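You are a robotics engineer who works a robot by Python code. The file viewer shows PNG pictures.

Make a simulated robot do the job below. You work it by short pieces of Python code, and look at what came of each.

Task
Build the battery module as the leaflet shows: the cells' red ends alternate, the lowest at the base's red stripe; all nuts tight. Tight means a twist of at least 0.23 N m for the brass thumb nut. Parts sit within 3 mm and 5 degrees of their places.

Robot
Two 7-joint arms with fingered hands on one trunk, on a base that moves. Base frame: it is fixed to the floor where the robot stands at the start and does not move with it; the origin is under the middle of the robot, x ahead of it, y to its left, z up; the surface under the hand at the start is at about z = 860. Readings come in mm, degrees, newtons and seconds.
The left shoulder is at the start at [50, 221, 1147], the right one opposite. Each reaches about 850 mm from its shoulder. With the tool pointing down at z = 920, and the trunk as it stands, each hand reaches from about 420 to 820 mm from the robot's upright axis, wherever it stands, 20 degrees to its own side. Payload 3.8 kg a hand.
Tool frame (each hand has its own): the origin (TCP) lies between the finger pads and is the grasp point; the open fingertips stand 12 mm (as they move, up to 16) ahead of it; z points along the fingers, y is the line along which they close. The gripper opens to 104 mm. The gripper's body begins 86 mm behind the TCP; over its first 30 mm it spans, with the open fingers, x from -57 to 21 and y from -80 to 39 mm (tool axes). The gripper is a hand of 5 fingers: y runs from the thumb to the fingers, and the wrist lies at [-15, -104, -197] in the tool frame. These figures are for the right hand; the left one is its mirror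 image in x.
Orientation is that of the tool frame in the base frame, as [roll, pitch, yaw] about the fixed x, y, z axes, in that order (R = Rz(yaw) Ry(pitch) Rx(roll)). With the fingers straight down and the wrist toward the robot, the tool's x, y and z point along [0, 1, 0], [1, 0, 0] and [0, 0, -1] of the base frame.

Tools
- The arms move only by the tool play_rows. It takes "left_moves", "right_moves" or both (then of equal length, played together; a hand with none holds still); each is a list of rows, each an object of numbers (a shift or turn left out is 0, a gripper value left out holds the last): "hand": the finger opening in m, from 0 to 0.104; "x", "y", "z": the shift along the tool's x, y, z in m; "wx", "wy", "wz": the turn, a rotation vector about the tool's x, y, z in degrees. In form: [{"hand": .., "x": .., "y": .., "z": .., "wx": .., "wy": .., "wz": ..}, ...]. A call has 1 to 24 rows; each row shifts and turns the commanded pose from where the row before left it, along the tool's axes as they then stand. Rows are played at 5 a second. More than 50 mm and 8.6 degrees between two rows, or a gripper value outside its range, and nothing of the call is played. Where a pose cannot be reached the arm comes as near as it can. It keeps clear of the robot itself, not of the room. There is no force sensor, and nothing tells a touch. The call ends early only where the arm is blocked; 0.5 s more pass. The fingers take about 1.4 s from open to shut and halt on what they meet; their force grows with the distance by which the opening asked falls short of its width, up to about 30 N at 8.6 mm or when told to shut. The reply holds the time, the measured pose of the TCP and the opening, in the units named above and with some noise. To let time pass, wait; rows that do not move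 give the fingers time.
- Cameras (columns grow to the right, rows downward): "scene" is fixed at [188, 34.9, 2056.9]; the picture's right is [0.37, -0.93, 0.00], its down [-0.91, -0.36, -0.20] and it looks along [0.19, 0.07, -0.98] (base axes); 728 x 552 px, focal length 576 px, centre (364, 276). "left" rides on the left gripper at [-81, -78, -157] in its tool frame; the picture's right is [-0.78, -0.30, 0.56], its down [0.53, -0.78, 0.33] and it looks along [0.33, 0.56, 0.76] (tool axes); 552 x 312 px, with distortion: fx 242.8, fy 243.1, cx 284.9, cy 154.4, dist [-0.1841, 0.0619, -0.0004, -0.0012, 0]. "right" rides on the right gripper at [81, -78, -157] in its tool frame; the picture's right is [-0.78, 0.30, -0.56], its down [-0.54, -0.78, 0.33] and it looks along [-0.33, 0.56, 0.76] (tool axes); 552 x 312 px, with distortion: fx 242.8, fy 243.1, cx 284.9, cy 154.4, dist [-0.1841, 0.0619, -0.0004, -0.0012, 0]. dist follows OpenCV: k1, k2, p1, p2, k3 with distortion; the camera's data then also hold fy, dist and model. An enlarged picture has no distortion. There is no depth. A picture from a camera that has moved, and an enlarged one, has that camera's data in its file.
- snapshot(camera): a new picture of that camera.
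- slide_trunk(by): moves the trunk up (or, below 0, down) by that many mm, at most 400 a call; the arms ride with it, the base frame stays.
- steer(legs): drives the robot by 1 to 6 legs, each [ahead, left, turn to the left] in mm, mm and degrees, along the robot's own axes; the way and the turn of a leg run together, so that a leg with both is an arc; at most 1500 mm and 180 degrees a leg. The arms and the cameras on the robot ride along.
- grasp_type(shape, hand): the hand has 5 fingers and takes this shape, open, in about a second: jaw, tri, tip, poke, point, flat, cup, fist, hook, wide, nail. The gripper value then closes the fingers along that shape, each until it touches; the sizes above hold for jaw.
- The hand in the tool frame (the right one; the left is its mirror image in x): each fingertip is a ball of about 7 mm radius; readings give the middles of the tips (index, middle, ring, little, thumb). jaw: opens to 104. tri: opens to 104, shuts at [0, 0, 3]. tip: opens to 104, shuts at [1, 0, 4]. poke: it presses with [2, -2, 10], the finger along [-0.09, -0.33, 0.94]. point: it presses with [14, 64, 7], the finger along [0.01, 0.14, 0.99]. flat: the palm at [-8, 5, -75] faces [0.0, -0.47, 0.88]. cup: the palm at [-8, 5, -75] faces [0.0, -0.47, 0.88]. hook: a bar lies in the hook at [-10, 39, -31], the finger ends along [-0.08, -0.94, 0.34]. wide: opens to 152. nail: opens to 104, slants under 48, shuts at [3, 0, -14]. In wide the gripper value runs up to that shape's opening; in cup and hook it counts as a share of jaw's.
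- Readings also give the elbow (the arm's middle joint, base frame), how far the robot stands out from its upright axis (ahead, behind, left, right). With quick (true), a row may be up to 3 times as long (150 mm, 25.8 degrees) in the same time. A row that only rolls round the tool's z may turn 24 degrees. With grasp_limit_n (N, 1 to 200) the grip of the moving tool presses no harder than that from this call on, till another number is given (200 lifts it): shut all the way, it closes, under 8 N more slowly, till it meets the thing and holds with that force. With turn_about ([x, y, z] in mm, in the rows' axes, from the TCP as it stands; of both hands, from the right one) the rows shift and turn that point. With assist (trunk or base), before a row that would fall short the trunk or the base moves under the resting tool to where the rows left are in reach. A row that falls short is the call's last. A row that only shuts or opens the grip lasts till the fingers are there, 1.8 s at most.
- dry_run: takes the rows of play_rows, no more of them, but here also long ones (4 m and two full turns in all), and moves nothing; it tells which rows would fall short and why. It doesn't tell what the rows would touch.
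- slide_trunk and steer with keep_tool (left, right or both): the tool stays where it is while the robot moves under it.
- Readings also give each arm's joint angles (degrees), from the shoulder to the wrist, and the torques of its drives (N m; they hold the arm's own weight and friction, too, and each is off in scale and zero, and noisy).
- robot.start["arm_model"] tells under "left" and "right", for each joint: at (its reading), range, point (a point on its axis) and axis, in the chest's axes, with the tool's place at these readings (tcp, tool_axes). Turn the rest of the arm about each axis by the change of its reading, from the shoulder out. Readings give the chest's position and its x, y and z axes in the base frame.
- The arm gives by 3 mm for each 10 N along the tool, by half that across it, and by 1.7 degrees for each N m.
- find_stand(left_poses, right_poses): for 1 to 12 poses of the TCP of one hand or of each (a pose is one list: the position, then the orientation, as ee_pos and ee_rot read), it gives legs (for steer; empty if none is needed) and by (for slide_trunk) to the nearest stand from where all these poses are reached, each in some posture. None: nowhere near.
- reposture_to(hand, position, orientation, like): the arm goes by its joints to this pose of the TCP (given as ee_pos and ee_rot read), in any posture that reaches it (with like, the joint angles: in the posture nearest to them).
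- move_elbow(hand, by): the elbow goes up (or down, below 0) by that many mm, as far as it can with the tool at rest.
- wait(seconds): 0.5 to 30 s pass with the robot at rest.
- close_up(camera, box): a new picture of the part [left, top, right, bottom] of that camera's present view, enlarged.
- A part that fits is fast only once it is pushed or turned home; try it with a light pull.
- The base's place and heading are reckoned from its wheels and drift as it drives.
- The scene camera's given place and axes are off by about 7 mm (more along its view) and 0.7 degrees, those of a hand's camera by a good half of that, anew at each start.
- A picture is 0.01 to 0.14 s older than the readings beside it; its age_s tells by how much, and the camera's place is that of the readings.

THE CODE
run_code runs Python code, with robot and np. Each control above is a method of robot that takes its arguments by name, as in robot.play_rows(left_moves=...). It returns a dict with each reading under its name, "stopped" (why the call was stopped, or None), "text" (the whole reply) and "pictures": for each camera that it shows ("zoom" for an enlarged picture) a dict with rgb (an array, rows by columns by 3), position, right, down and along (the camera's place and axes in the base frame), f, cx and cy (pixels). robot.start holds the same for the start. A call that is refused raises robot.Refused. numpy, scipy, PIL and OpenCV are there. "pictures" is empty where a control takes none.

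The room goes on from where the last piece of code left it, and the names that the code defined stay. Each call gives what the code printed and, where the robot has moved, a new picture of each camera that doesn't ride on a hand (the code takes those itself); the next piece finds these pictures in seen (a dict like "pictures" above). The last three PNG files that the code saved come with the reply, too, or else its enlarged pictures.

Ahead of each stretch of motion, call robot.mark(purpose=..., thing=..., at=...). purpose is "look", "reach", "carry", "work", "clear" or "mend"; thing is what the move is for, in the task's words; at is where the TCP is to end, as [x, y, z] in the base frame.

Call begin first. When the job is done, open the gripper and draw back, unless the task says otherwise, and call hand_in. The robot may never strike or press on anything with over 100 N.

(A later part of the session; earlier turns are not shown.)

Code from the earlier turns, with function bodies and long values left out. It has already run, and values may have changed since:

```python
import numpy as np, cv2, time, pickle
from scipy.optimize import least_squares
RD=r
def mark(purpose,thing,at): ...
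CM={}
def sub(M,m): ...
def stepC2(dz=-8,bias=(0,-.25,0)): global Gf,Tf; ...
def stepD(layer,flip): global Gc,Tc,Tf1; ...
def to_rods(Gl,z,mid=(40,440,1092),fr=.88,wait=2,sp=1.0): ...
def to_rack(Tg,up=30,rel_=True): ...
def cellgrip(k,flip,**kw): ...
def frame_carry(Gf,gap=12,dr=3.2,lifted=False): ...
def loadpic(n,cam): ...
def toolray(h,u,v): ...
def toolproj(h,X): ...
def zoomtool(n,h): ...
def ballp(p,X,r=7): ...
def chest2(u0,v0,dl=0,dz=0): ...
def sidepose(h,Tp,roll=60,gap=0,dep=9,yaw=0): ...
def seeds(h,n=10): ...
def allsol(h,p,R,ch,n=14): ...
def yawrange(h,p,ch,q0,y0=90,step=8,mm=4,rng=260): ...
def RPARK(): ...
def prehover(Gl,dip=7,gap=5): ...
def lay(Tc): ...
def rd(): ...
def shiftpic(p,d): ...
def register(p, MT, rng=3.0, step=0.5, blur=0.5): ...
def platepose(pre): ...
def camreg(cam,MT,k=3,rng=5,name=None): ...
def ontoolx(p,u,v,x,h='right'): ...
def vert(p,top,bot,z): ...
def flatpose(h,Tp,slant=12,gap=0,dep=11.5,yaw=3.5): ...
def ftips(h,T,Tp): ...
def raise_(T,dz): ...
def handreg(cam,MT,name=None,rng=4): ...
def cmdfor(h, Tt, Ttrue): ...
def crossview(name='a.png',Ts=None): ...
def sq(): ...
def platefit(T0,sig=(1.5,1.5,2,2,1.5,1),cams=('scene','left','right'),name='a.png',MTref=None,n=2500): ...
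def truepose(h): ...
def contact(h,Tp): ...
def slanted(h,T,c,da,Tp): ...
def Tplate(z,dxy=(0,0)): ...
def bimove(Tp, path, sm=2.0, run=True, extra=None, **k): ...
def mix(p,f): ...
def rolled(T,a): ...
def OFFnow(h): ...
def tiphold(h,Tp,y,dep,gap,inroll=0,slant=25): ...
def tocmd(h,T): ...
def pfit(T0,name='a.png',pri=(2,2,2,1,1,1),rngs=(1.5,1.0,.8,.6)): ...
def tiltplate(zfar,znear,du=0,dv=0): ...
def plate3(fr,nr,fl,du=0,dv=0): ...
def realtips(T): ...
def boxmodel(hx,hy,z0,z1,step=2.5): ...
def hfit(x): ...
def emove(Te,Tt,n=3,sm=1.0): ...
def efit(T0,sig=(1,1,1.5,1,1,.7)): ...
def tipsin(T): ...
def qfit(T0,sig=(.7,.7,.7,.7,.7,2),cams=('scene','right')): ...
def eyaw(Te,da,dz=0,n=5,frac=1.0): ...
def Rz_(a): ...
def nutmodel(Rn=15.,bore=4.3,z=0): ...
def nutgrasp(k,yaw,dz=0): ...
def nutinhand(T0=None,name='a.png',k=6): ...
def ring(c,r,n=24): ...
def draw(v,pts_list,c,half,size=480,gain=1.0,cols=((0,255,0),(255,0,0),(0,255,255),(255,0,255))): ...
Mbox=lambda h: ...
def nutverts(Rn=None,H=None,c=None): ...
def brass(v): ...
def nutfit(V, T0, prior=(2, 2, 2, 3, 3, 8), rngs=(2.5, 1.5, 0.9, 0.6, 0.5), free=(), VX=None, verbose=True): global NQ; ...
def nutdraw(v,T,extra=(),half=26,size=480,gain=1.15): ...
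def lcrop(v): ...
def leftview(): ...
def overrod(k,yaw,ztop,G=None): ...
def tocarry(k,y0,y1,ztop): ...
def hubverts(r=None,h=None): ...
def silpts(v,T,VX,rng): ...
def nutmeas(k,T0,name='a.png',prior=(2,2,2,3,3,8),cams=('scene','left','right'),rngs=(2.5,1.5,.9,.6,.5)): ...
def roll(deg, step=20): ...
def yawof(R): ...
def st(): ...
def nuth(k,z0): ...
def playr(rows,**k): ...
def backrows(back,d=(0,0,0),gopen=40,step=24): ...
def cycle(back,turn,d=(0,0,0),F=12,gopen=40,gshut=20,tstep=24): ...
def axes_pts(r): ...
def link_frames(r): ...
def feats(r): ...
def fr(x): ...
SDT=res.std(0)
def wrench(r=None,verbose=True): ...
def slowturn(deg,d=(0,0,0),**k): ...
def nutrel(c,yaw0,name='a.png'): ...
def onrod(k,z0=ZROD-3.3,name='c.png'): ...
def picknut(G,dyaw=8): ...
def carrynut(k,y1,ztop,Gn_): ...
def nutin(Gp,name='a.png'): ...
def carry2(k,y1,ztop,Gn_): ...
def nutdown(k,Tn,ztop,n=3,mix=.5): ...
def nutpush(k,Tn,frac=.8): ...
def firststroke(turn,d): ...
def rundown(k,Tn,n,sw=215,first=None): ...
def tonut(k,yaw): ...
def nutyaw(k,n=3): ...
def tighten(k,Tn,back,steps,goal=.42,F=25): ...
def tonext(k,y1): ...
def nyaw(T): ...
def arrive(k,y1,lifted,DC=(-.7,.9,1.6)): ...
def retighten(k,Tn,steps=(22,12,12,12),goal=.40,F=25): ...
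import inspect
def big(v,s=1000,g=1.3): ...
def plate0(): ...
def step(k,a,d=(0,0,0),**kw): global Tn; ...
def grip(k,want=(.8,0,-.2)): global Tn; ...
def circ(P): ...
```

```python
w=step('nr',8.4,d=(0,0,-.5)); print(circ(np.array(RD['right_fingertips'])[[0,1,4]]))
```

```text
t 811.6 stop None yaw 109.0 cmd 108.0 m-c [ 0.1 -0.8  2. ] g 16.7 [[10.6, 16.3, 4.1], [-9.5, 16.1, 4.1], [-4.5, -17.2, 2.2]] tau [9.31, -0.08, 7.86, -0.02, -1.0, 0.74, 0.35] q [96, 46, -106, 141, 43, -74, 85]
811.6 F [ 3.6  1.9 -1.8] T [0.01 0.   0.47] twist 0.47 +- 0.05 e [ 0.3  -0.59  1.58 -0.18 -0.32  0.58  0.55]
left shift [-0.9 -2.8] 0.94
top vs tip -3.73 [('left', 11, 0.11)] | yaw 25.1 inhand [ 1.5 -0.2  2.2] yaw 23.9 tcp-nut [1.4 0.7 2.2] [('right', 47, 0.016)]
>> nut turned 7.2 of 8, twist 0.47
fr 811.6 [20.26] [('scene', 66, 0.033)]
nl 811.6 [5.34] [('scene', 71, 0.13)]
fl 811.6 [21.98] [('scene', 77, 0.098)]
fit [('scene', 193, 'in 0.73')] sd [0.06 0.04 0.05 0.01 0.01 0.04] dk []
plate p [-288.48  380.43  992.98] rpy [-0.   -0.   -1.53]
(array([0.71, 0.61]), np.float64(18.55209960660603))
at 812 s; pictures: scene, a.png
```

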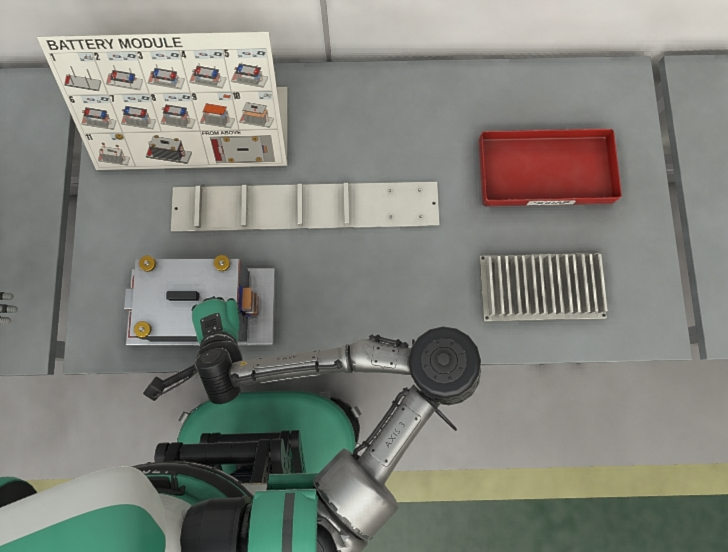

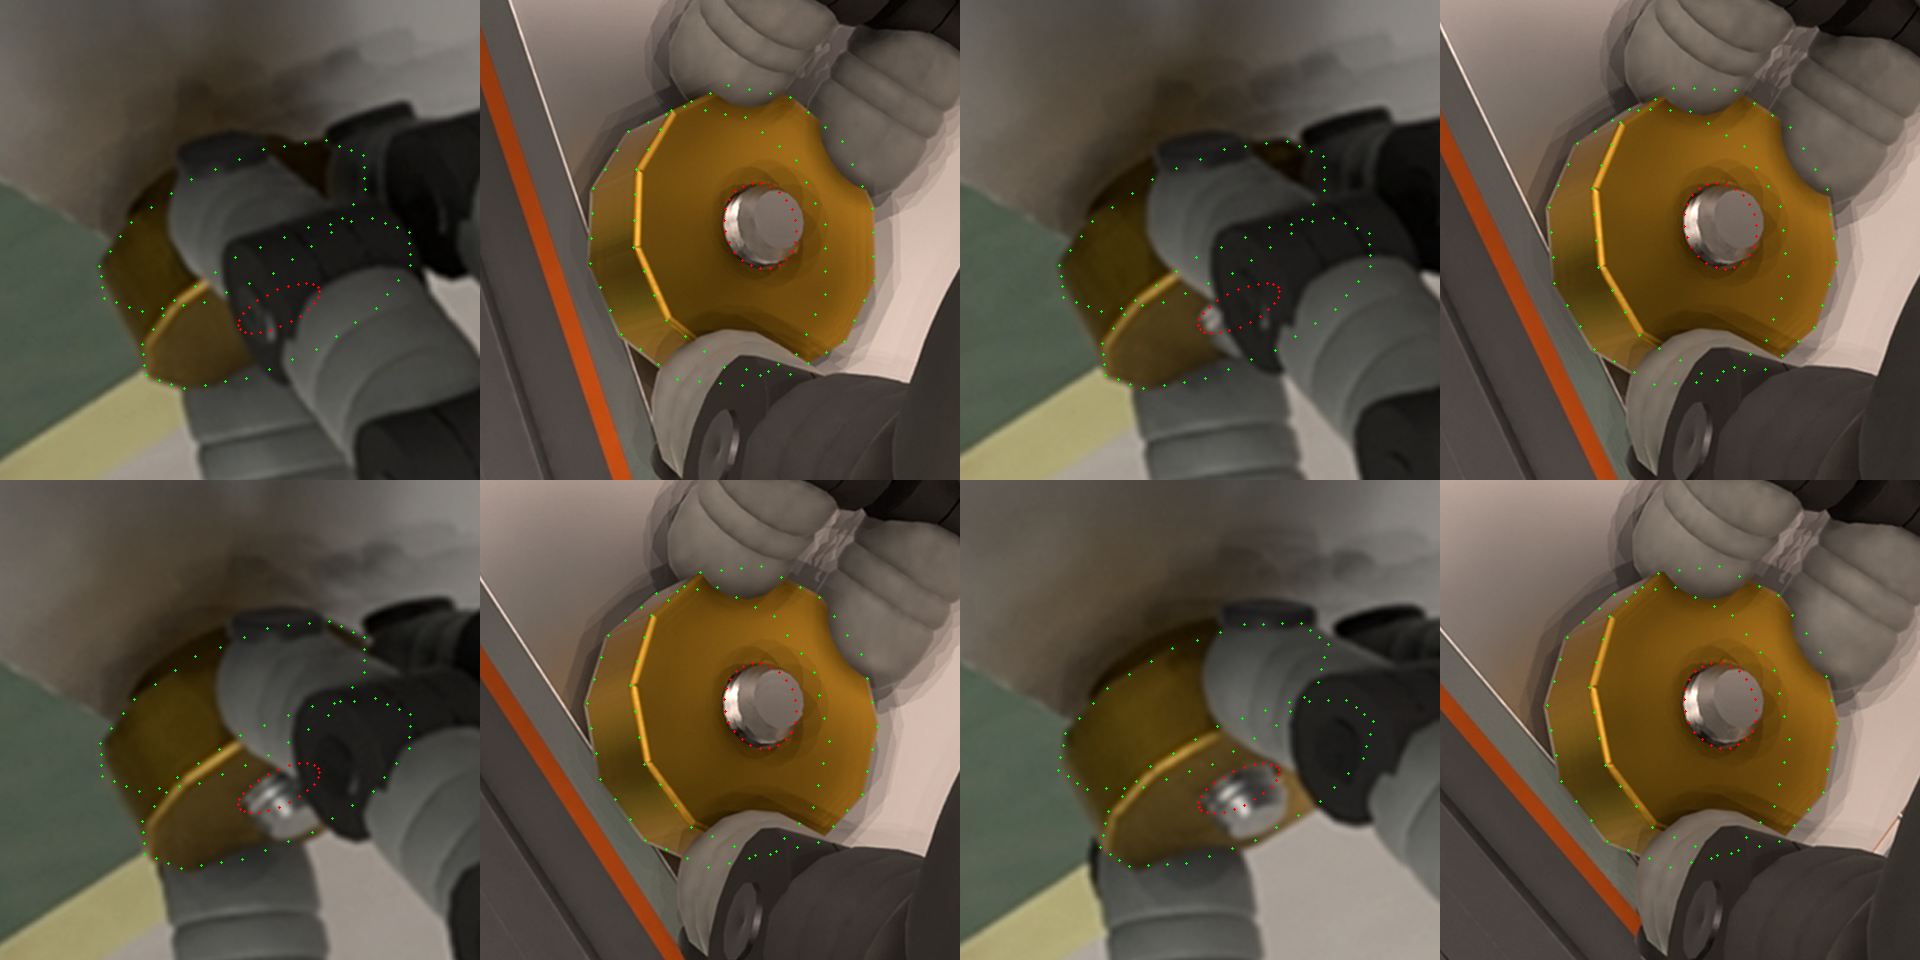

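```python
mark('clear','brass thumb nut',CM['right'][0]); playr([{'hand':.042}]); w=wrench()
Tn=arrive('fr',135,False,DC=(-.7,.9,-1.4)); w=wrench()
for q in ('nr','nl','fl'): nutyaw(q,1)
plate0();
```

```text
t 813.2 stop None yaw 108.3 cmd 108.0 m-c [-1.8 -1.8  1.8] g 42.9 [[9.5, 27.8, 3.5], [-8.7, 28.6, 3.7], [0.0, -28.8, 2.2]] tau [9.19, 0.75, 6.37, 0.09, -0.63, 0.13, -0.21] q [95, 46, -105, 141, 43, -74, 86]
813.2 F [-0.2 -0.2 -0.4] T [ 0.03  0.01 -0.01] twist -0.01 +- 0.05 e [ 0.14  0.23  0.08 -0.07  0.05 -0.01 -0.01]
[[-220, 317, 1013], [-220, 317, 1024], [-220, 322, 1034], [-219, 343, 1039], [-218, 381, 1039], [-217, 418, 1039], [-217, 437, 1033], [-217, 441, 1025], [-217, 441, 1018], [-217, 441, 1011], [-217, 441, 1007]]
right rows 11 t 815.7 at [-218.   438.6 1008.9] err [-1.24 -2.    1.51] [-0.07  0.04  0.01] m-c [-1.2 -2.   1.5] g 42.0 q [97, 46, -104, 113, 70, -45, 31]
t 815.7 stop None yaw 135.0 cmd 135.0 m-c [-1.2 -2.   1.5] g 42.0 [[9.5, 27.8, 3.5], [-8.7, 28.6, 3.7], [1.0, -28.5, 2.9]] tau [11.65, 0.37, 7.88, -0.56, -0.29, 0.87, -0.16] q [97, 46, -104, 113, 70, -45, 31]
left shift [-1.4 -2.4] 0.95
top vs tip -3.56 [('left', 32, 0.124)] | yaw 20.6 inhand [0.8 1.  1.4] yaw 24.4 tcp-nut [ 1.3 -0.2  1.4] [('right', 66, 0.023)]
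815.7 F [0.1 0.9 0.8] T [-0.01 -0.01  0.04] twist 0.04 +- 0.05 e [-0.15 -0.07 -0.11  0.01 -0.06  0.09  0.04]
nr 815.7 [24.98] [('scene', 57, 0.08)]
nl 815.7 [5.06] [('scene', 70, 0.144)]
fl 815.7 [22.09] [('scene', 76, 0.095)]
fit [('scene', 188, 'in 0.70')] sd [0.05 0.04 0.05 0.01 0.01 0.04] dk []
plate p [-288.28  380.48  992.98] rpy [-0.   -0.   -1.59]
at 816 s; pictures: scene, a.png
```

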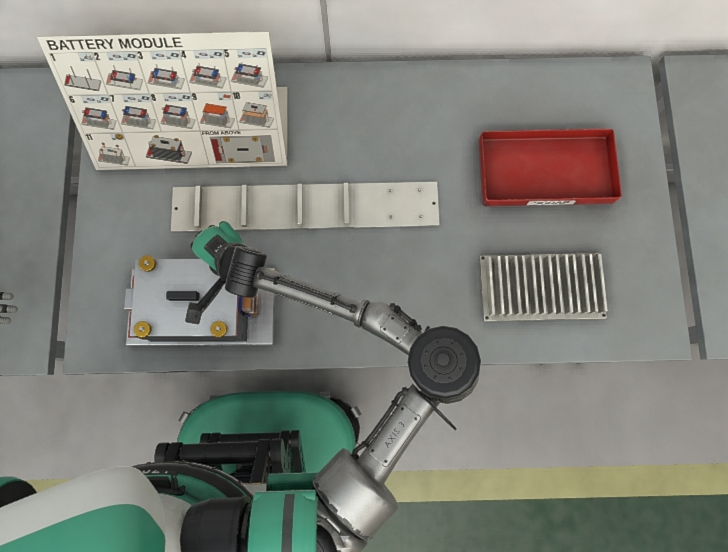

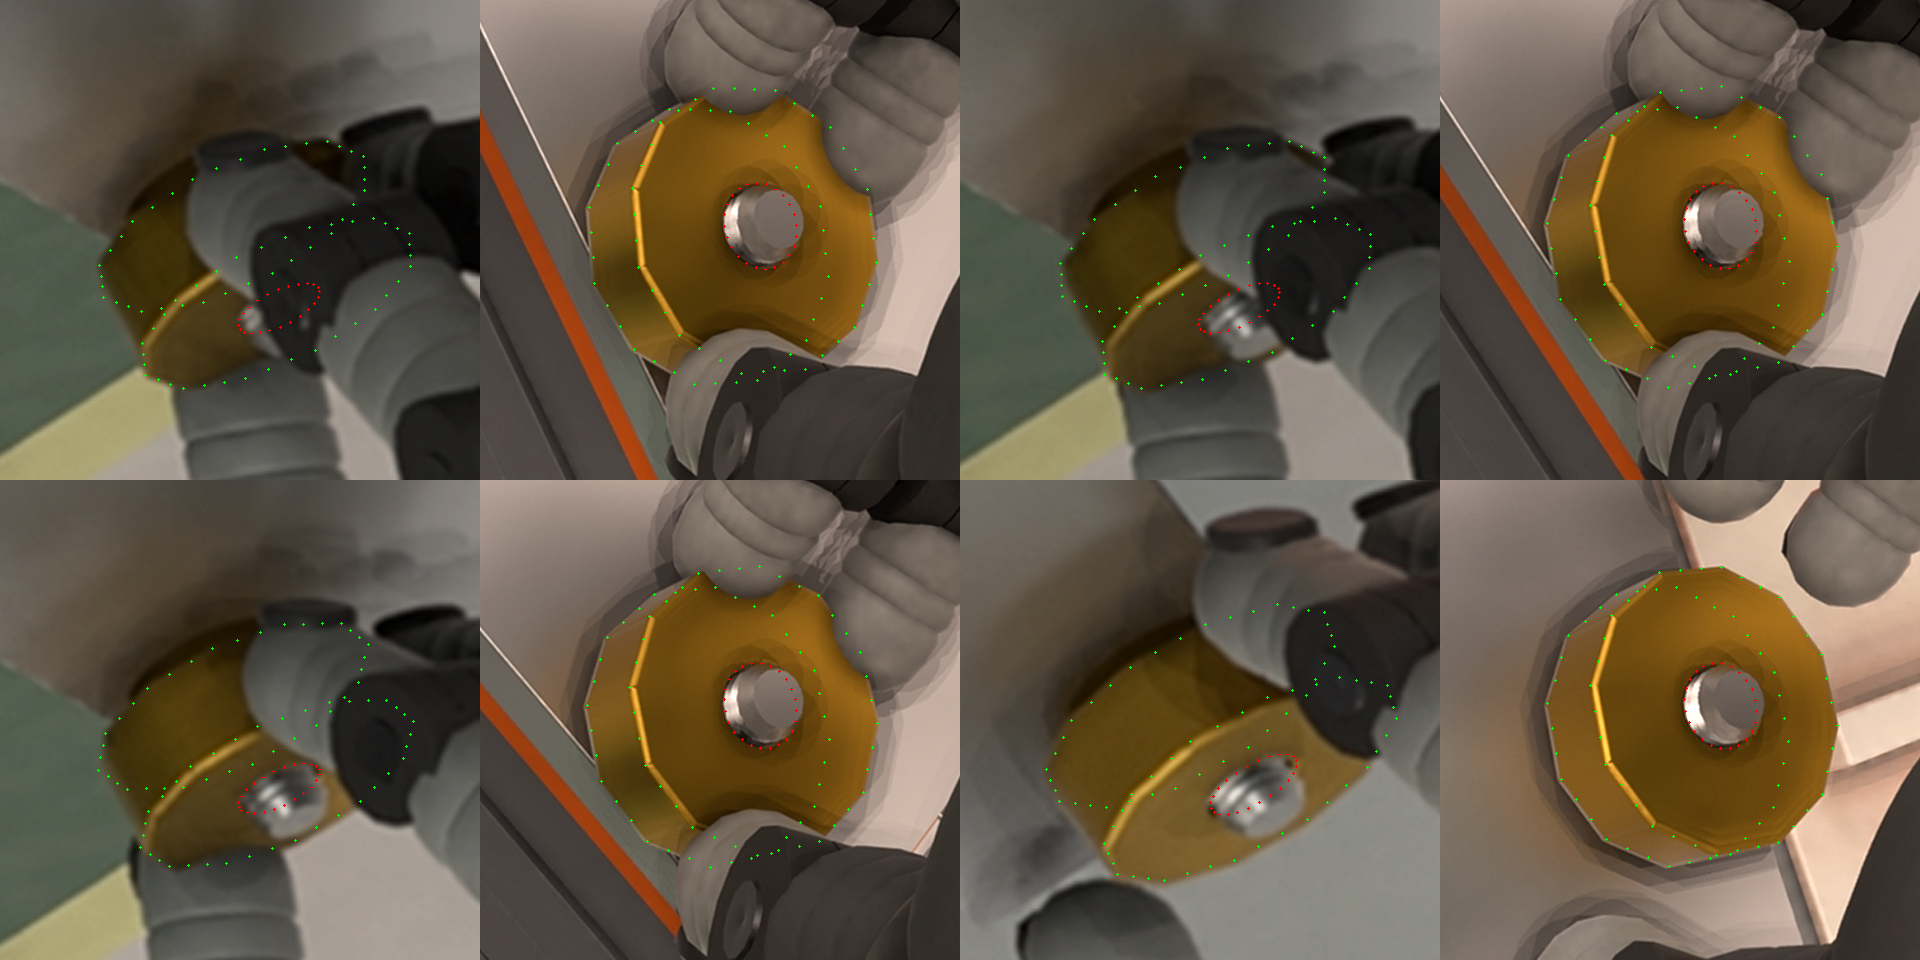

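```python
mark('work','brass thumb nut',CM['right'][0])
playr([{'hand':.010}],grasp_limit_n=25); w=wrench(); print(circ(np.array(RD['right_fingertips'])[[0,1,4]]))
if circ(np.array(RD['right_fingertips'])[[0,1,4]])[1]>17.3:
    w=step('fr',17); print(circ(np.array(RD['right_fingertips'])[[0,1,4]]))
```

```text
t 817.7 stop None yaw 135.0 cmd 135.0 m-c [-0.9 -2.6  0.7] g 19.6 [[9.6, 18.3, 2.8], [-10.2, 16.3, 3.1], [-0.4, -16.6, 3.0]] tau [13.1, -0.57, 9.49, 0.41, -0.06, 1.49, -0.03] q [96, 46, -104, 114, 70, -45, 31]
817.7 F [ 2.2  1.1 -2.8] T [-0.01 -0.02  0.06] twist 0.06 +- 0.05 e [ 1.33 -1.    1.51  0.96  0.17  0.71  0.17]
(array([1.27, 1.81]), np.float64(18.48072474514014))
t 818.5 stop None yaw 118.3 cmd 118.0 m-c [-1.5 -2.6  0.9] g 18.4 [[9.6, 16.0, 3.4], [-9.1, 17.4, 4.2], [-5.9, -16.7, 1.7]] tau [13.9, 0.87, 10.17, -1.9, -0.96, 0.71, 0.05] q [95, 44, -104, 117, 55, -54, 58]
818.5 F [-0.9  2.3 -4.2] T [0.05 0.03 0.27] twist 0.27 +- 0.05 e [ 2.24  0.35  2.36 -1.45 -0.49  0.18  0.25]
left shift [ 0.4 -1.2] 0.93
top vs tip -3.18 [('left', 22, 0.1)] | yaw 19.7 inhand [-0.7  0.9  0.3] yaw 8.6 tcp-nut [-0.2 -1.1  0.3] [('right', 49, 0.02)]
>> nut turned 0.9 of 17, twist 0.27
nl 818.5 [5.55] [('scene', 71, 0.13)]
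nr 818.5 [25.01] [('scene', 57, 0.085)]
fl 818.5 [21.95] [('scene', 78, 0.094)]
fit [('scene', 180, 'in 0.72')] sd [0.06 0.04 0.05 0.01 0.01 0.04] dk []
plate p [-288.33  380.5   992.99] rpy [-0.   -0.   -1.57]
(array([-0.93,  0.97]), np.float64(18.353078153629852))
at 818 s; pictures: scene, a.png
```

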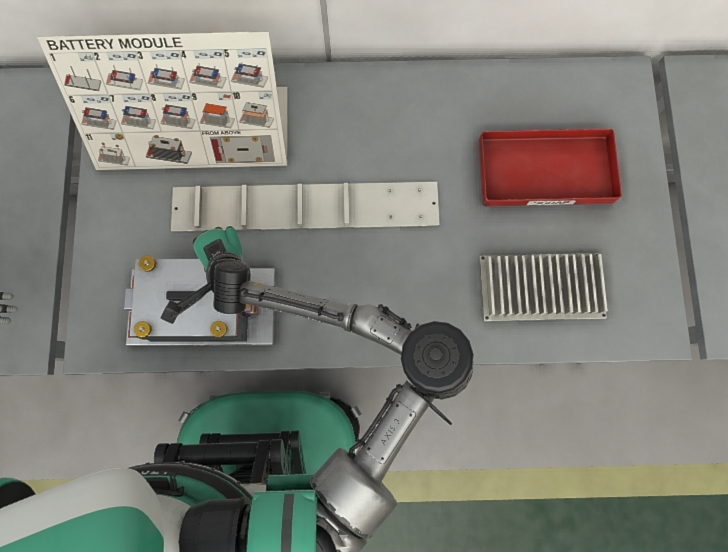

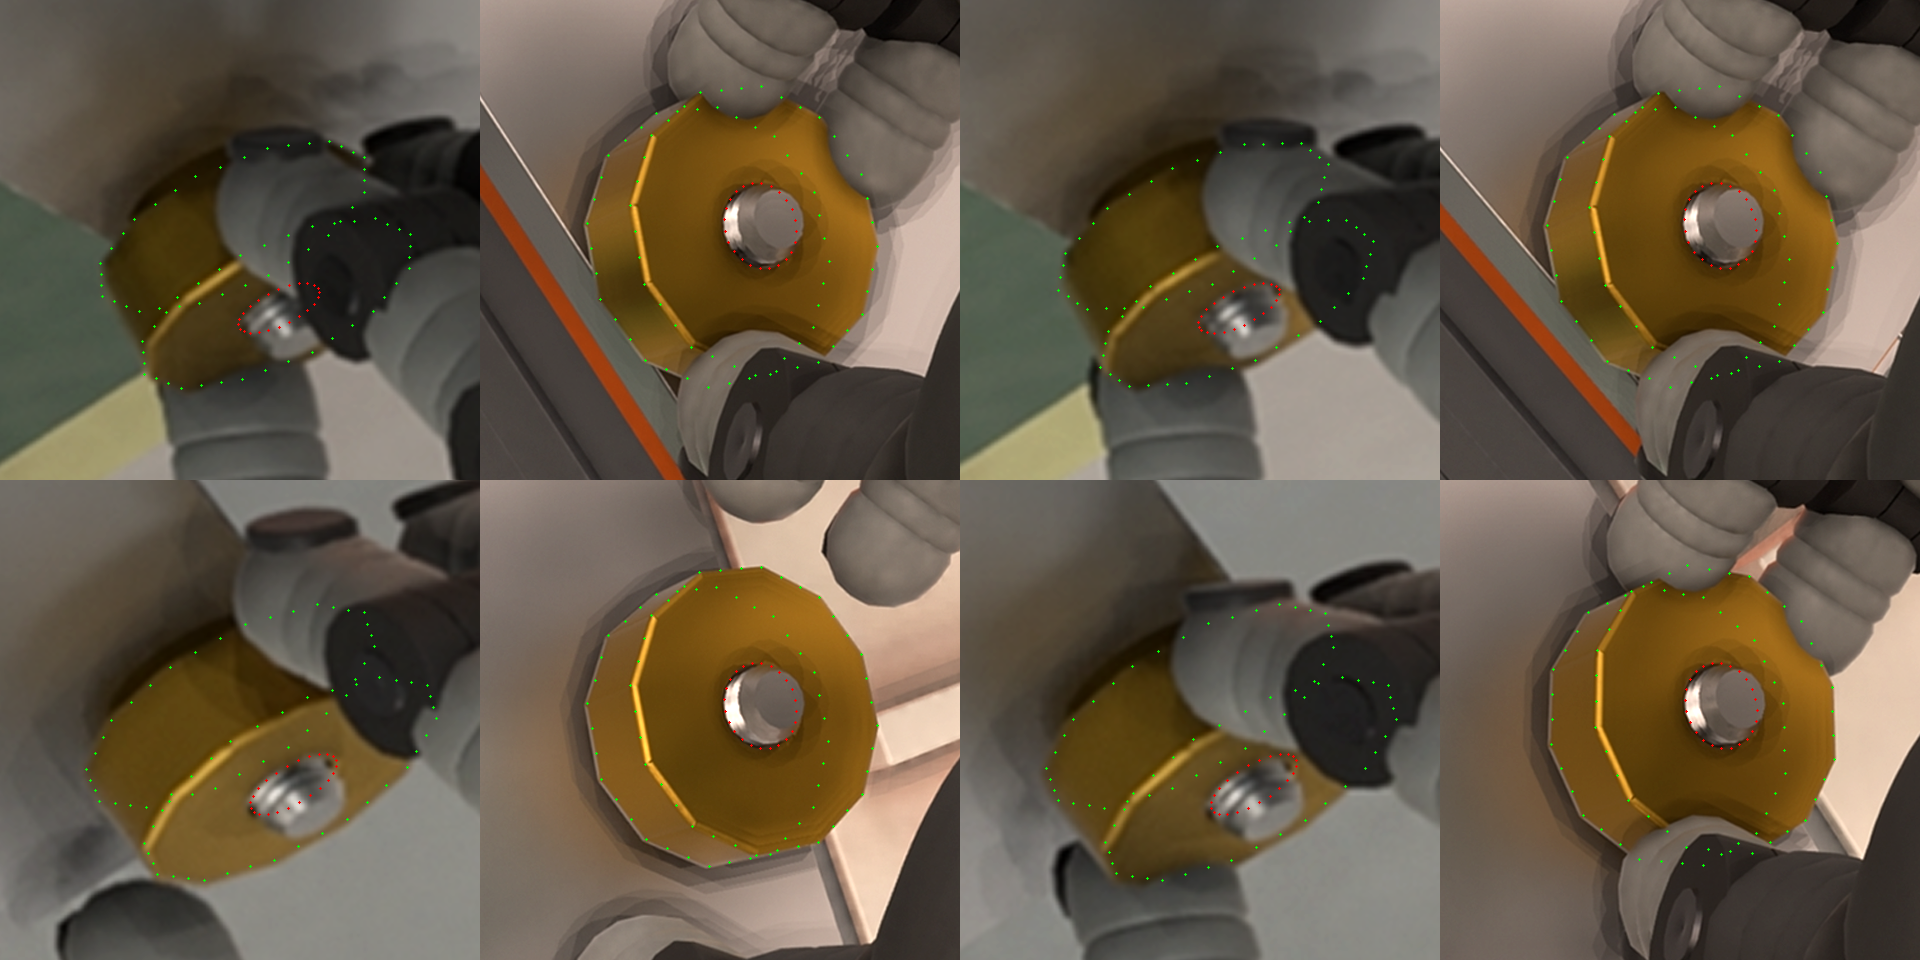

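```python
w=step('fr',8.4,d=(0,0,.7)); print(circ(np.array(RD['right_fingertips'])[[0,1,4]]))
```

```text
t 819.1 stop None yaw 110.4 cmd 109.6 m-c [-1.6 -2.3 -0.3] g 18.1 [[9.6, 16.0, 3.4], [-10.1, 17.3, 3.8], [-5.9, -16.7, 1.7]] tau [14.62, 1.17, 10.96, -1.92, -1.56, 0.52, 0.13] q [94, 43, -103, 118, 52, -60, 67]
819.1 F [-0.8  3.3 -5.8] T [-0.01 -0.03  0.35] twist 0.35 +- 0.05 e [ 2.95  0.6   3.23 -1.52 -1.    0.11  0.33]
left shift [ 0.4 -1.3] 0.93
top vs tip -2.88 [('left', 15, 0.173)] | yaw 12.9 inhand [-0.2  0.9  0.9] yaw 7.5 tcp-nut [ 0.1 -0.9  0.9] [('right', 48, 0.017)]
>> nut turned 6.8 of 8, twist 0.35
nl 819.1 [5.53] [('scene', 70, 0.122)]
nr 819.1 [24.86] [('scene', 56, 0.085)]
fl 819.1 [22.14] [('scene', 78, 0.1)]
fit [('scene', 179, 'in 0.72')] sd [0.05 0.04 0.05 0.01 0.01 0.04] dk []
plate p [-288.3   380.5   992.99] rpy [-0.  -0.  -1.6]
(array([-1.27,  1.13]), np.float64(18.421127709563887))
at 819 s; pictures: scene, a.png
```

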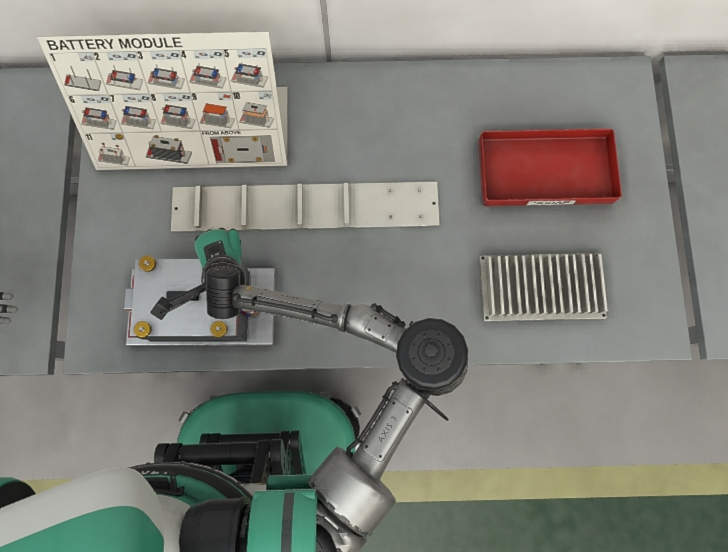

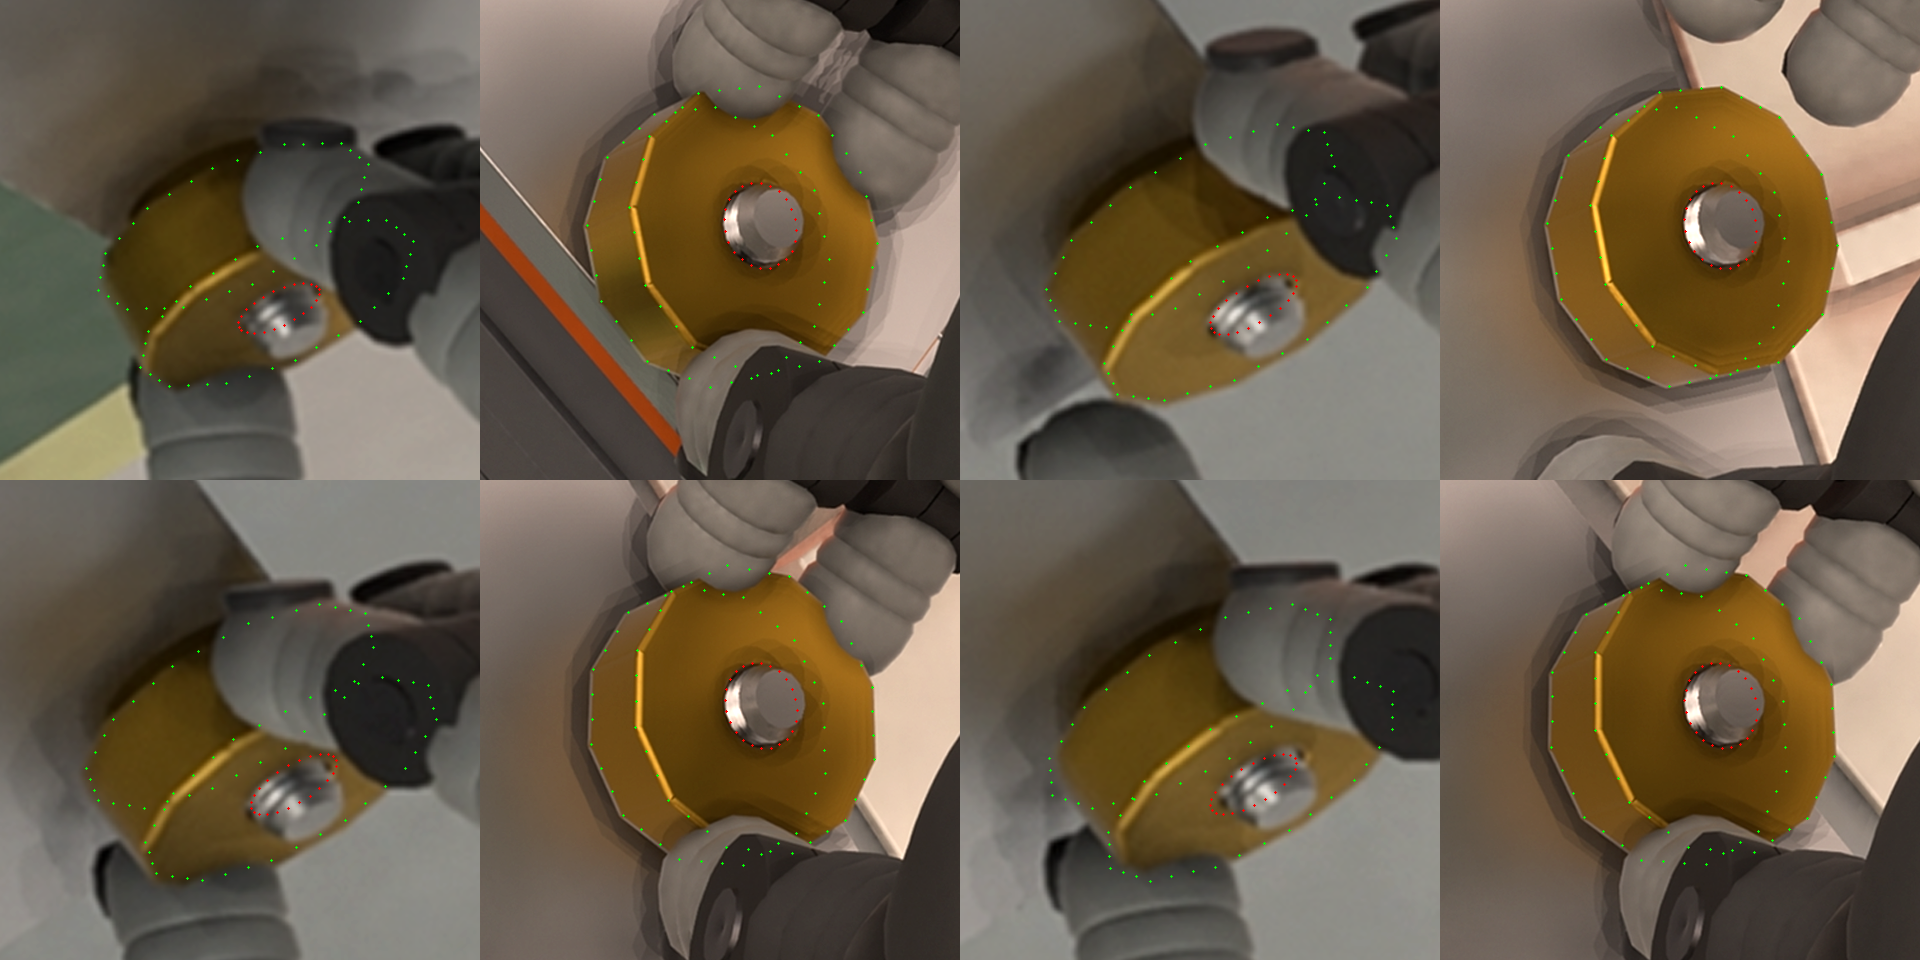

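```python
w=step('fr',8.0,d=(0,0,.2)); print(circ(np.array(RD['right_fingertips'])[[0,1,4]]))
```

```text
t 819.6 stop None yaw 102.4 cmd 101.6 m-c [-0.9 -2.5 -0.4] g 17.8 [[8.6, 16.6, 3.5], [-10.1, 17.3, 3.8], [-4.8, -16.7, 2.4]] tau [14.85, 1.58, 11.1, -1.46, -1.64, 0.49, 0.27] q [94, 40, -102, 118, 50, -67, 76]
819.6 F [ 0.4  2.9 -6.5] T [-0.03  0.01  0.44] twist 0.44 +- 0.05 e [ 3.1   0.97  3.45 -1.08 -1.02  0.2   0.47]
left shift [-2.   0.4] 0.92
top vs tip -3.86 [('left', 5, 0.061)] | yaw 4.4 inhand [-0.2  0.8  1.1] yaw 8.0 tcp-nut [-0.1 -0.8  1.1] [('right', 47, 0.016)]
>> nut turned 8.5 of 8, twist 0.44
nl 819.6 [5.19] [('scene', 71, 0.135)]
nr 819.6 [24.74] [('scene', 43, 0.072)]
fl 819.6 [21.7] [('scene', 77, 0.101)]
fit [('scene', 177, 'in 0.68')] sd [0.06 0.04 0.05 0.01 0.01 0.04] dk []
plate p [-288.23  380.5   992.99] rpy [-0.   -0.   -1.58]
(array([-1.34,  1.25]), np.float64(18.283649850057483))
at 820 s; pictures: scene, a.png
```

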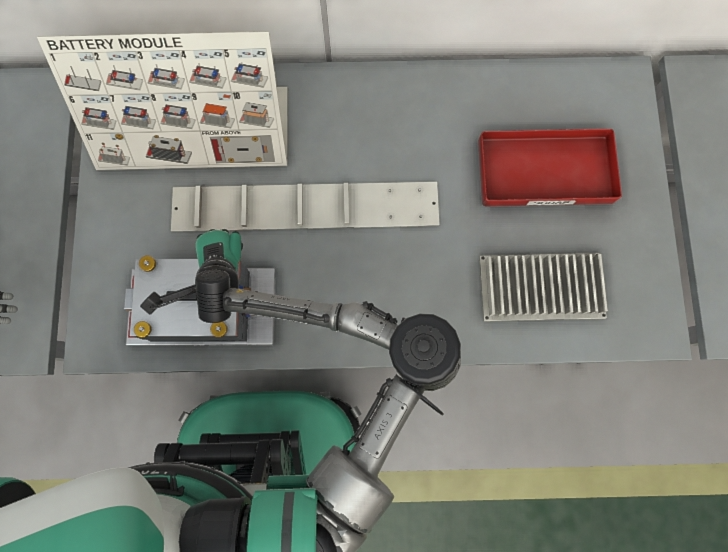

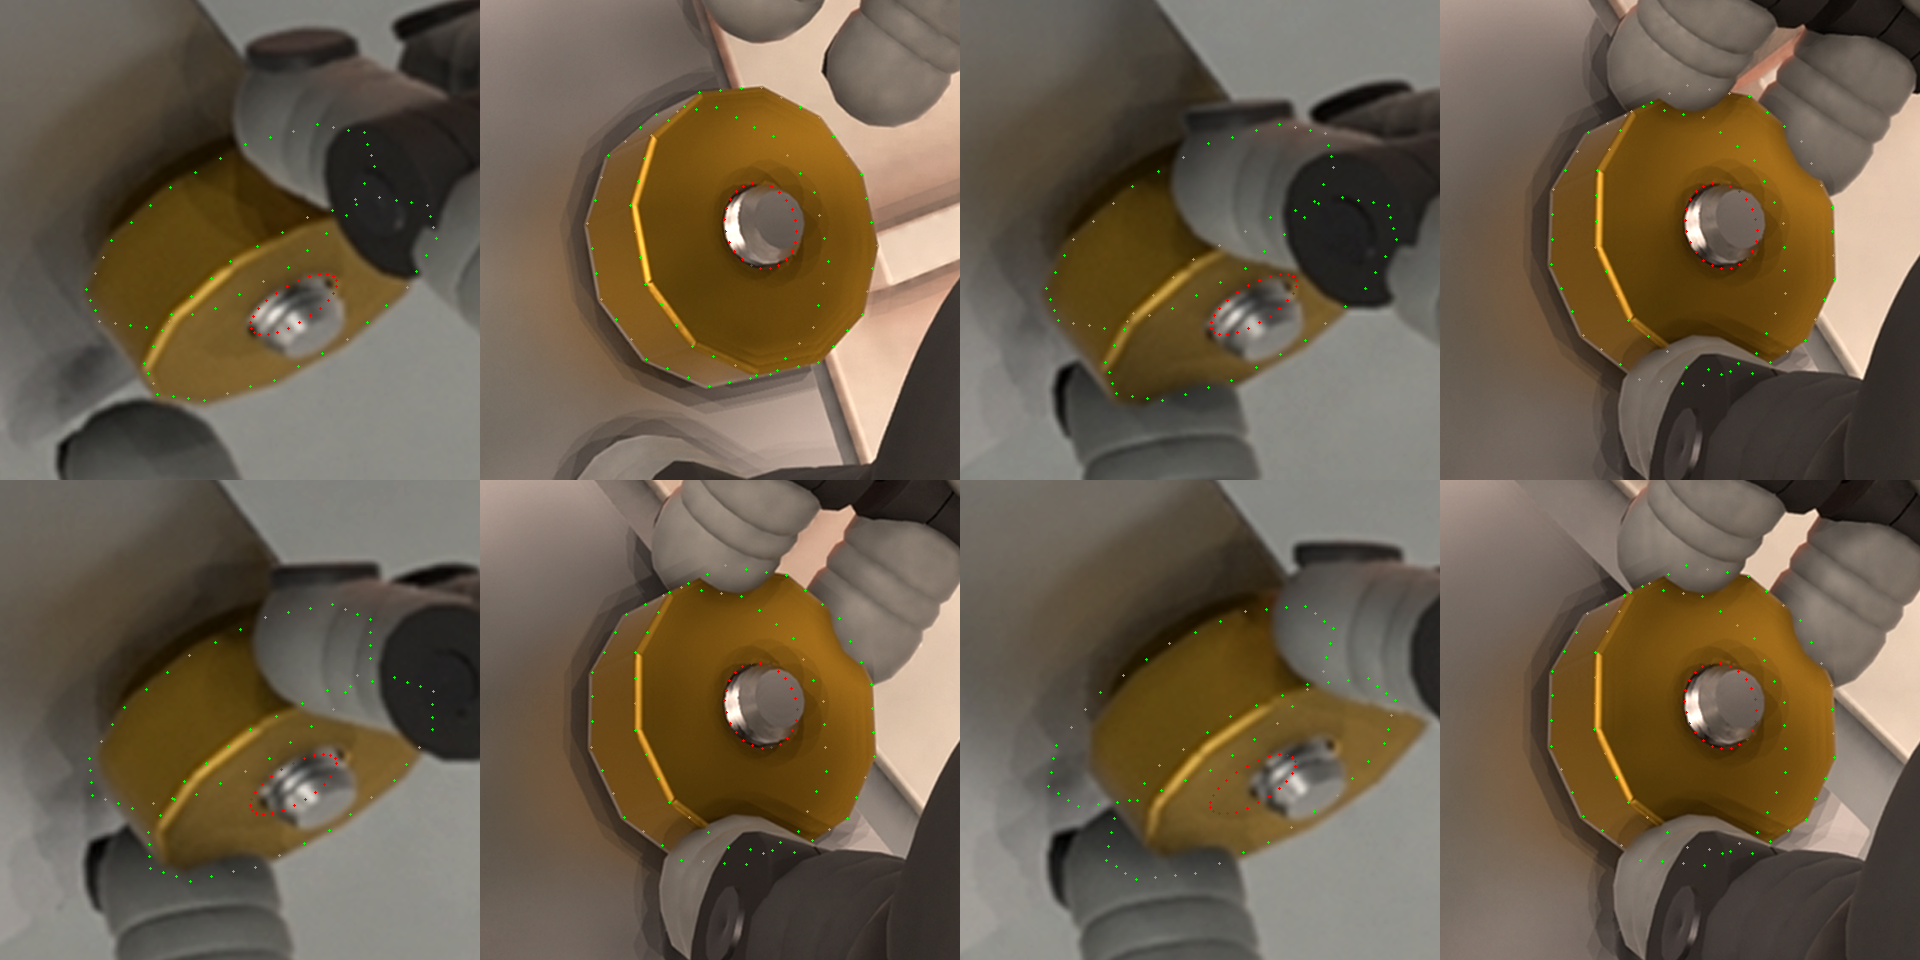

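```python
from scipy.optimize import brentq, nnls
NN=['fr','nl','fl','nr']; sx=np.array([1,-1,-1,1.]); sy=np.array([1,-1,1,-1.])
def forces(th,ck,cK,rho):
    C=ck*np.eye(4)+cK*(np.ones((4,4))+rho*(np.outer(sx,sx)+np.outer(sy,sy)))   # deg per N m
    L=np.linalg.cholesky(C); return nnls(L.T,np.linalg.solve(L,th))[0]
def sim(ck,cK,rho,T1,alias):
    th=np.full(4,-1e3); f=lambda: forces(th,ck,cK,rho)
    for i in range(4):
        def g(x): th[i]=x; return f()[i]-T1[i]
        th[i]=brentq(g,-900,2000)
    o=[]; hist=[f()]
    th[0]+=26; o.append((f()[0],.47,.08))
    th[1]+=4.1; o.append((f()[1],.24,.1)); th[1]+=3; o.append((f()[1],.36,.07)); hist.append(f())
    th[2]+=49.2-alias; th[0]-=3.6; th[1]-=3.1; th[3]-=5.3; o.append((min(f()[2],.36),.36,.05)); hist.append(f())
    th[3]+=1.7; o.append((f()[3],.33,.05)); th[3]+=7.2; o.append((f()[3],.47,.05))
    th[0]+=.8; o.append((f()[0],.27,.05)); th[0]+=6.8; o.append((f()[0],.35,.05)); th[0]+=8.5; o.append((f()[0],.44,.05))
    return o,f(),th.copy(),hist
rng=np.random.default_rng(0); res=[]
for alias in(0,30):
    def rs(x):
        o,F,th,h=sim(np.exp(x[0]),np.exp(x[1]),np.exp(x[2]),x[3:7],alias)
        return np.r_[[(a-m)/s for a,m,s in o],(x[3:7]-[.46,.51,.46,.45])/.07,(x[2]-np.log(1.5))/.5]
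    for s0 in [(4,1),(3.5,3),(3,4),(4.3,-1)]:
        s=least_squares(rs,np.r_[s0,.4,.46,.51,.46,.45],bounds=([0,-3,-2,.1,.1,.1,.1],[6,6,2,1,1,1,1]))
        o,F,th,h=sim(*np.exp(s.x[:3]),s.x[3:7],alias)
        print(alias,'cost %.1f'%(2*s.cost),'ck,cK,rho',np.exp(s.x[:3]).round(1),'T1',s.x[3:].round(2),'now',dict(zip(NN,F.round(2).tolist())),'pred',[round(float(a),2) for a,_,_ in o],'hist',np.round(h,2).tolist())
```

```text
0 cost 5.7 ck,cK,rho [54.8 35.2  0.8] T1 [0.45 0.48 0.47 0.37] now {'fr': 0.42, 'nl': 0.18, 'fl': 0.9, 'nr': 0.4} pred [0.48, 0.32, 0.35, 0.36, 0.39, 0.46, 0.29, 0.35, 0.42] hist [[0.25, 0.21, 0.59, 0.37], [0.5, 0.35, 0.48, 0.26], [0.31, 0.17, 0.92, 0.38]]
0 cost 5.7 ck,cK,rho [54.8 35.2  0.8] T1 [0.45 0.48 0.47 0.37] now {'fr': 0.42, 'nl': 0.18, 'fl': 0.9, 'nr': 0.4} pred [0.48, 0.32, 0.35, 0.36, 0.39, 0.46, 0.29, 0.35, 0.42] hist [[0.25, 0.21, 0.59, 0.37], [0.5, 0.35, 0.48, 0.26], [0.31, 0.17, 0.92, 0.38]]
0 cost 5.7 ck,cK,rho [54.8 35.2  0.8] T1 [0.45 0.48 0.47 0.37] now {'fr': 0.42, 'nl': 0.18, 'fl': 0.9, 'nr': 0.4} pred [0.48, 0.32, 0.35, 0.36, 0.39, 0.46, 0.29, 0.35, 0.42] hist [[0.25, 0.21, 0.59, 0.37], [0.5, 0.35, 0.48, 0.26], [0.31, 0.17, 0.92, 0.38]]
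0 cost 5.7 ck,cK,rho [54.8 35.2  0.8] T1 [0.45 0.48 0.47 0.37] now {'fr': 0.42, 'nl': 0.18, 'fl': 0.9, 'nr': 0.4} pred [0.48, 0.32, 0.35, 0.36, 0.39, 0.46, 0.29, 0.35, 0.42] hist [[0.25, 0.21, 0.59, 0.37], [0.5, 0.35, 0.48, 0.26], [0.31, 0.17, 0.92, 0.38]]
30 cost 1.1 ck,cK,rho [23.7 61.4  1.4] T1 [0.45 0.52 0.46 0.44] now {'fr': 0.46, 'nl': 0.2, 'fl': 0.7, 'nr': 0.29} pred [0.47, 0.29, 0.33, 0.36, 0.36, 0.45, 0.26, 0.35, 0.46] hist [[0.16, 0.0, 0.81, 0.44], [0.55, 0.33, 0.51, 0.14], [0.33, 0.12, 0.76, 0.33]]
30 cost 1.1 ck,cK,rho [23.7 61.4  1.4] T1 [0.45 0.52 0.46 0.44] now {'fr': 0.46, 'nl': 0.2, 'fl': 0.7, 'nr': 0.29} pred [0.47, 0.29, 0.33, 0.36, 0.36, 0.45, 0.26, 0.35, 0.46] hist [[0.16, 0.0, 0.81, 0.44], [0.55, 0.33, 0.51, 0.14], [0.33, 0.12, 0.76, 0.33]]
30 cost 1.1 ck,cK,rho [23.7 61.4  1.4] T1 [0.45 0.52 0.46 0.44] now {'fr': 0.46, 'nl': 0.2, 'fl': 0.7, 'nr': 0.29} pred [0.47, 0.29, 0.33, 0.36, 0.36, 0.45, 0.26, 0.35, 0.46] hist [[0.16, 0.0, 0.81, 0.44], [0.55, 0.33, 0.51, 0.14], [0.33, 0.12, 0.76, 0.33]]
30 cost 1.1 ck,cK,rho [23.7 61.4  1.4] T1 [0.45 0.52 0.46 0.44] now {'fr': 0.46, 'nl': 0.2, 'fl': 0.7, 'nr': 0.29} pred [0.47, 0.29, 0.33, 0.36, 0.36, 0.45, 0.26, 0.35, 0.46] hist [[0.16, 0.0, 0.81, 0.44], [0.55, 0.33, 0.51, 0.14], [0.33, 0.12, 0.76, 0.33]]
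at 820 s; pictures: none, as the robot has not moved
```

```python
for P,T1,al in [((54.8,35.2,.8),[.45,.48,.47,.37],0),((23.7,61.4,1.4),[.45,.52,.46,.44],30)]:
    o,F,th,h=sim(*P,T1,al)
    for Tnl,Tnr in [(.40,.42),(.45,.45),(.5,.45),(.55,.5)]:
        t=th.copy()
        def g(x,i,T): t[i]=x; return forces(t,*P)[i]-T
        t[1]=brentq(g,-900,2000,args=(1,Tnl)); F1=forces(t,*P); t[3]=brentq(g,-900,2000,args=(3,Tnr))
        print(al,(Tnl,Tnr),'turn',(t-th).round(0),'after nl',F1.round(2),'after nr',forces(t,*P).round(2))
```

```text
0 (0.4, 0.42) turn [ 0. 25.  0. 11.] after nl [0.5  0.4  0.81 0.32] after nr [0.46 0.36 0.85 0.42]
0 (0.45, 0.45) turn [ 0. 30.  0. 17.] after nl [0.51 0.45 0.79 0.3 ] after nr [0.46 0.4  0.84 0.45]
0 (0.5, 0.45) turn [ 0. 36.  0. 19.] after nl [0.53 0.5  0.78 0.28] after nr [0.47 0.44 0.83 0.45]
0 (0.55, 0.5) turn [ 0. 42.  0. 27.] after nl [0.55 0.55 0.76 0.27] after nr [0.46 0.46 0.83 0.5 ]
30 (0.4, 0.42) turn [ 0. 14.  0. 22.] after nl [0.61 0.4  0.55 0.14] after nr [0.4  0.19 0.77 0.42]
30 (0.45, 0.45) turn [ 0. 18.  0. 27.] after nl [0.65 0.45 0.51 0.1 ] after nr [0.39 0.19 0.78 0.45]
30 (0.5, 0.45) turn [ 0. 22.  0. 30.] after nl [0.69 0.5  0.47 0.06] after nr [0.4  0.21 0.78 0.45]
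30 (0.55, 0.5) turn [ 0. 26.  0. 37.] after nl [0.73 0.55 0.43 0.03] after nr [0.37 0.19 0.81 0.5 ]
at 820 s; pictures: none, as the robot has not moved
```

```python
for P,T1,al in [((54.8,35.2,.8),[.45,.48,.47,.37],0),((23.7,61.4,1.4),[.45,.52,.46,.44],30)]:
    o,F,th,h=sim(*P,T1,al)
    for Tt in (.33,.38):
        s=least_squares(lambda x: forces(th+[0,x[0],0,x[1]],*P)[[1,3]]-Tt,[20,20]); print(al,Tt,s.x.round(0),forces(th+[0,s.x[0],0,s.x[1]],*P).round(2))
mark('clear','brass thumb nut',CM['right'][0]); playr([{'hand':.042}]); w=wrench()
Tn=arrive('nl',150,False,DC=(-.7,.9,-1.8)); w=wrench()
for q in ('nr','fr','fl'): nutyaw(q,1)
plate0();
```

```text
0 0.33 [16. -2.] [0.48 0.33 0.84 0.33]
0 0.38 [25.  7.] [0.48 0.38 0.83 0.38]
30 0.33 [28. 25.] [0.5  0.33 0.67 0.33]
30 0.38 [43. 40.] [0.51 0.38 0.68 0.38]
t 821.9 stop None yaw 101.8 cmd 101.6 m-c [-0.4 -2.4  1.7] g 43.0 [[9.7, 27.9, 4.2], [-9.1, 27.7, 3.7], [-0.3, -28.5, 2.3]] tau [11.51, 0.48, 7.55, -0.71, -0.67, 0.39, -0.18] q [94, 40, -102, 118, 50, -67, 76]
821.9 F [0.4 1.1 1.1] T [ 0.02  0.01 -0.  ] twist -0.00 +- 0.05 e [-0.3  -0.11 -0.13 -0.32 -0.04  0.11  0.02]
[[-217, 441, 1013], [-217, 441, 1024], [-220, 438, 1033], [-234, 426, 1040], [-262, 403, 1040], [-290, 379, 1040], [-319, 355, 1040], [-346, 332, 1039], [-358, 322, 1032], [-360, 321, 1025], [-360, 321, 1018], [-360, 321, 1011], [-360, 321, 1008]]
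right rows 13 t 824.8 at [-360.3  317.9 1008.9] err [-0.03 -2.72  1.05] [ 0.08  0.17 -0.01] m-c [-0.  -2.7  1. ] g 43.5 q [94, 26, -102, 120, 59, -50, 46]
t 824.8 stop None yaw 150.0 cmd 150.0 m-c [-0.  -2.7  1. ] g 43.5 [[9.6, 28.9, 4.0], [-9.1, 27.7, 3.7], [-0.3, -28.5, 2.3]] tau [10.96, 0.39, 7.76, -0.44, -0.42, 0.71, -0.16] q [94, 26, -102, 120, 59, -50, 46]
left shift [ 0.6 -1.7] 0.93
top vs tip -3.08 [('left', 15, 0.162)] | yaw 5.1 inhand [1.3 0.7 0.9] yaw 24.9 tcp-nut [1.3 0.7 0.9] [('right', 64, 0.037)]
824.8 F [0.2 0.9 0.6] T [ 0.01 -0.01  0.04] twist 0.04 +- 0.05 e [-0.24 -0.31  0.03 -0.18 -0.04  0.06  0.04]
nr 824.8 [24.74] [('scene', 0, None)]
fr 824.8 [0.99] [('scene', 64, 0.133)]
fl 824.8 [22.27] [('scene', 76, 0.106)]
fit [('scene', 126, 'in 0.76')] sd [0.05 0.04 0.05 0.01 0.01 0.04] dk []
plate p [-288.74  380.38  992.99] rpy [-0.   -0.   -1.54]
at 825 s; pictures: scene, a.png
```

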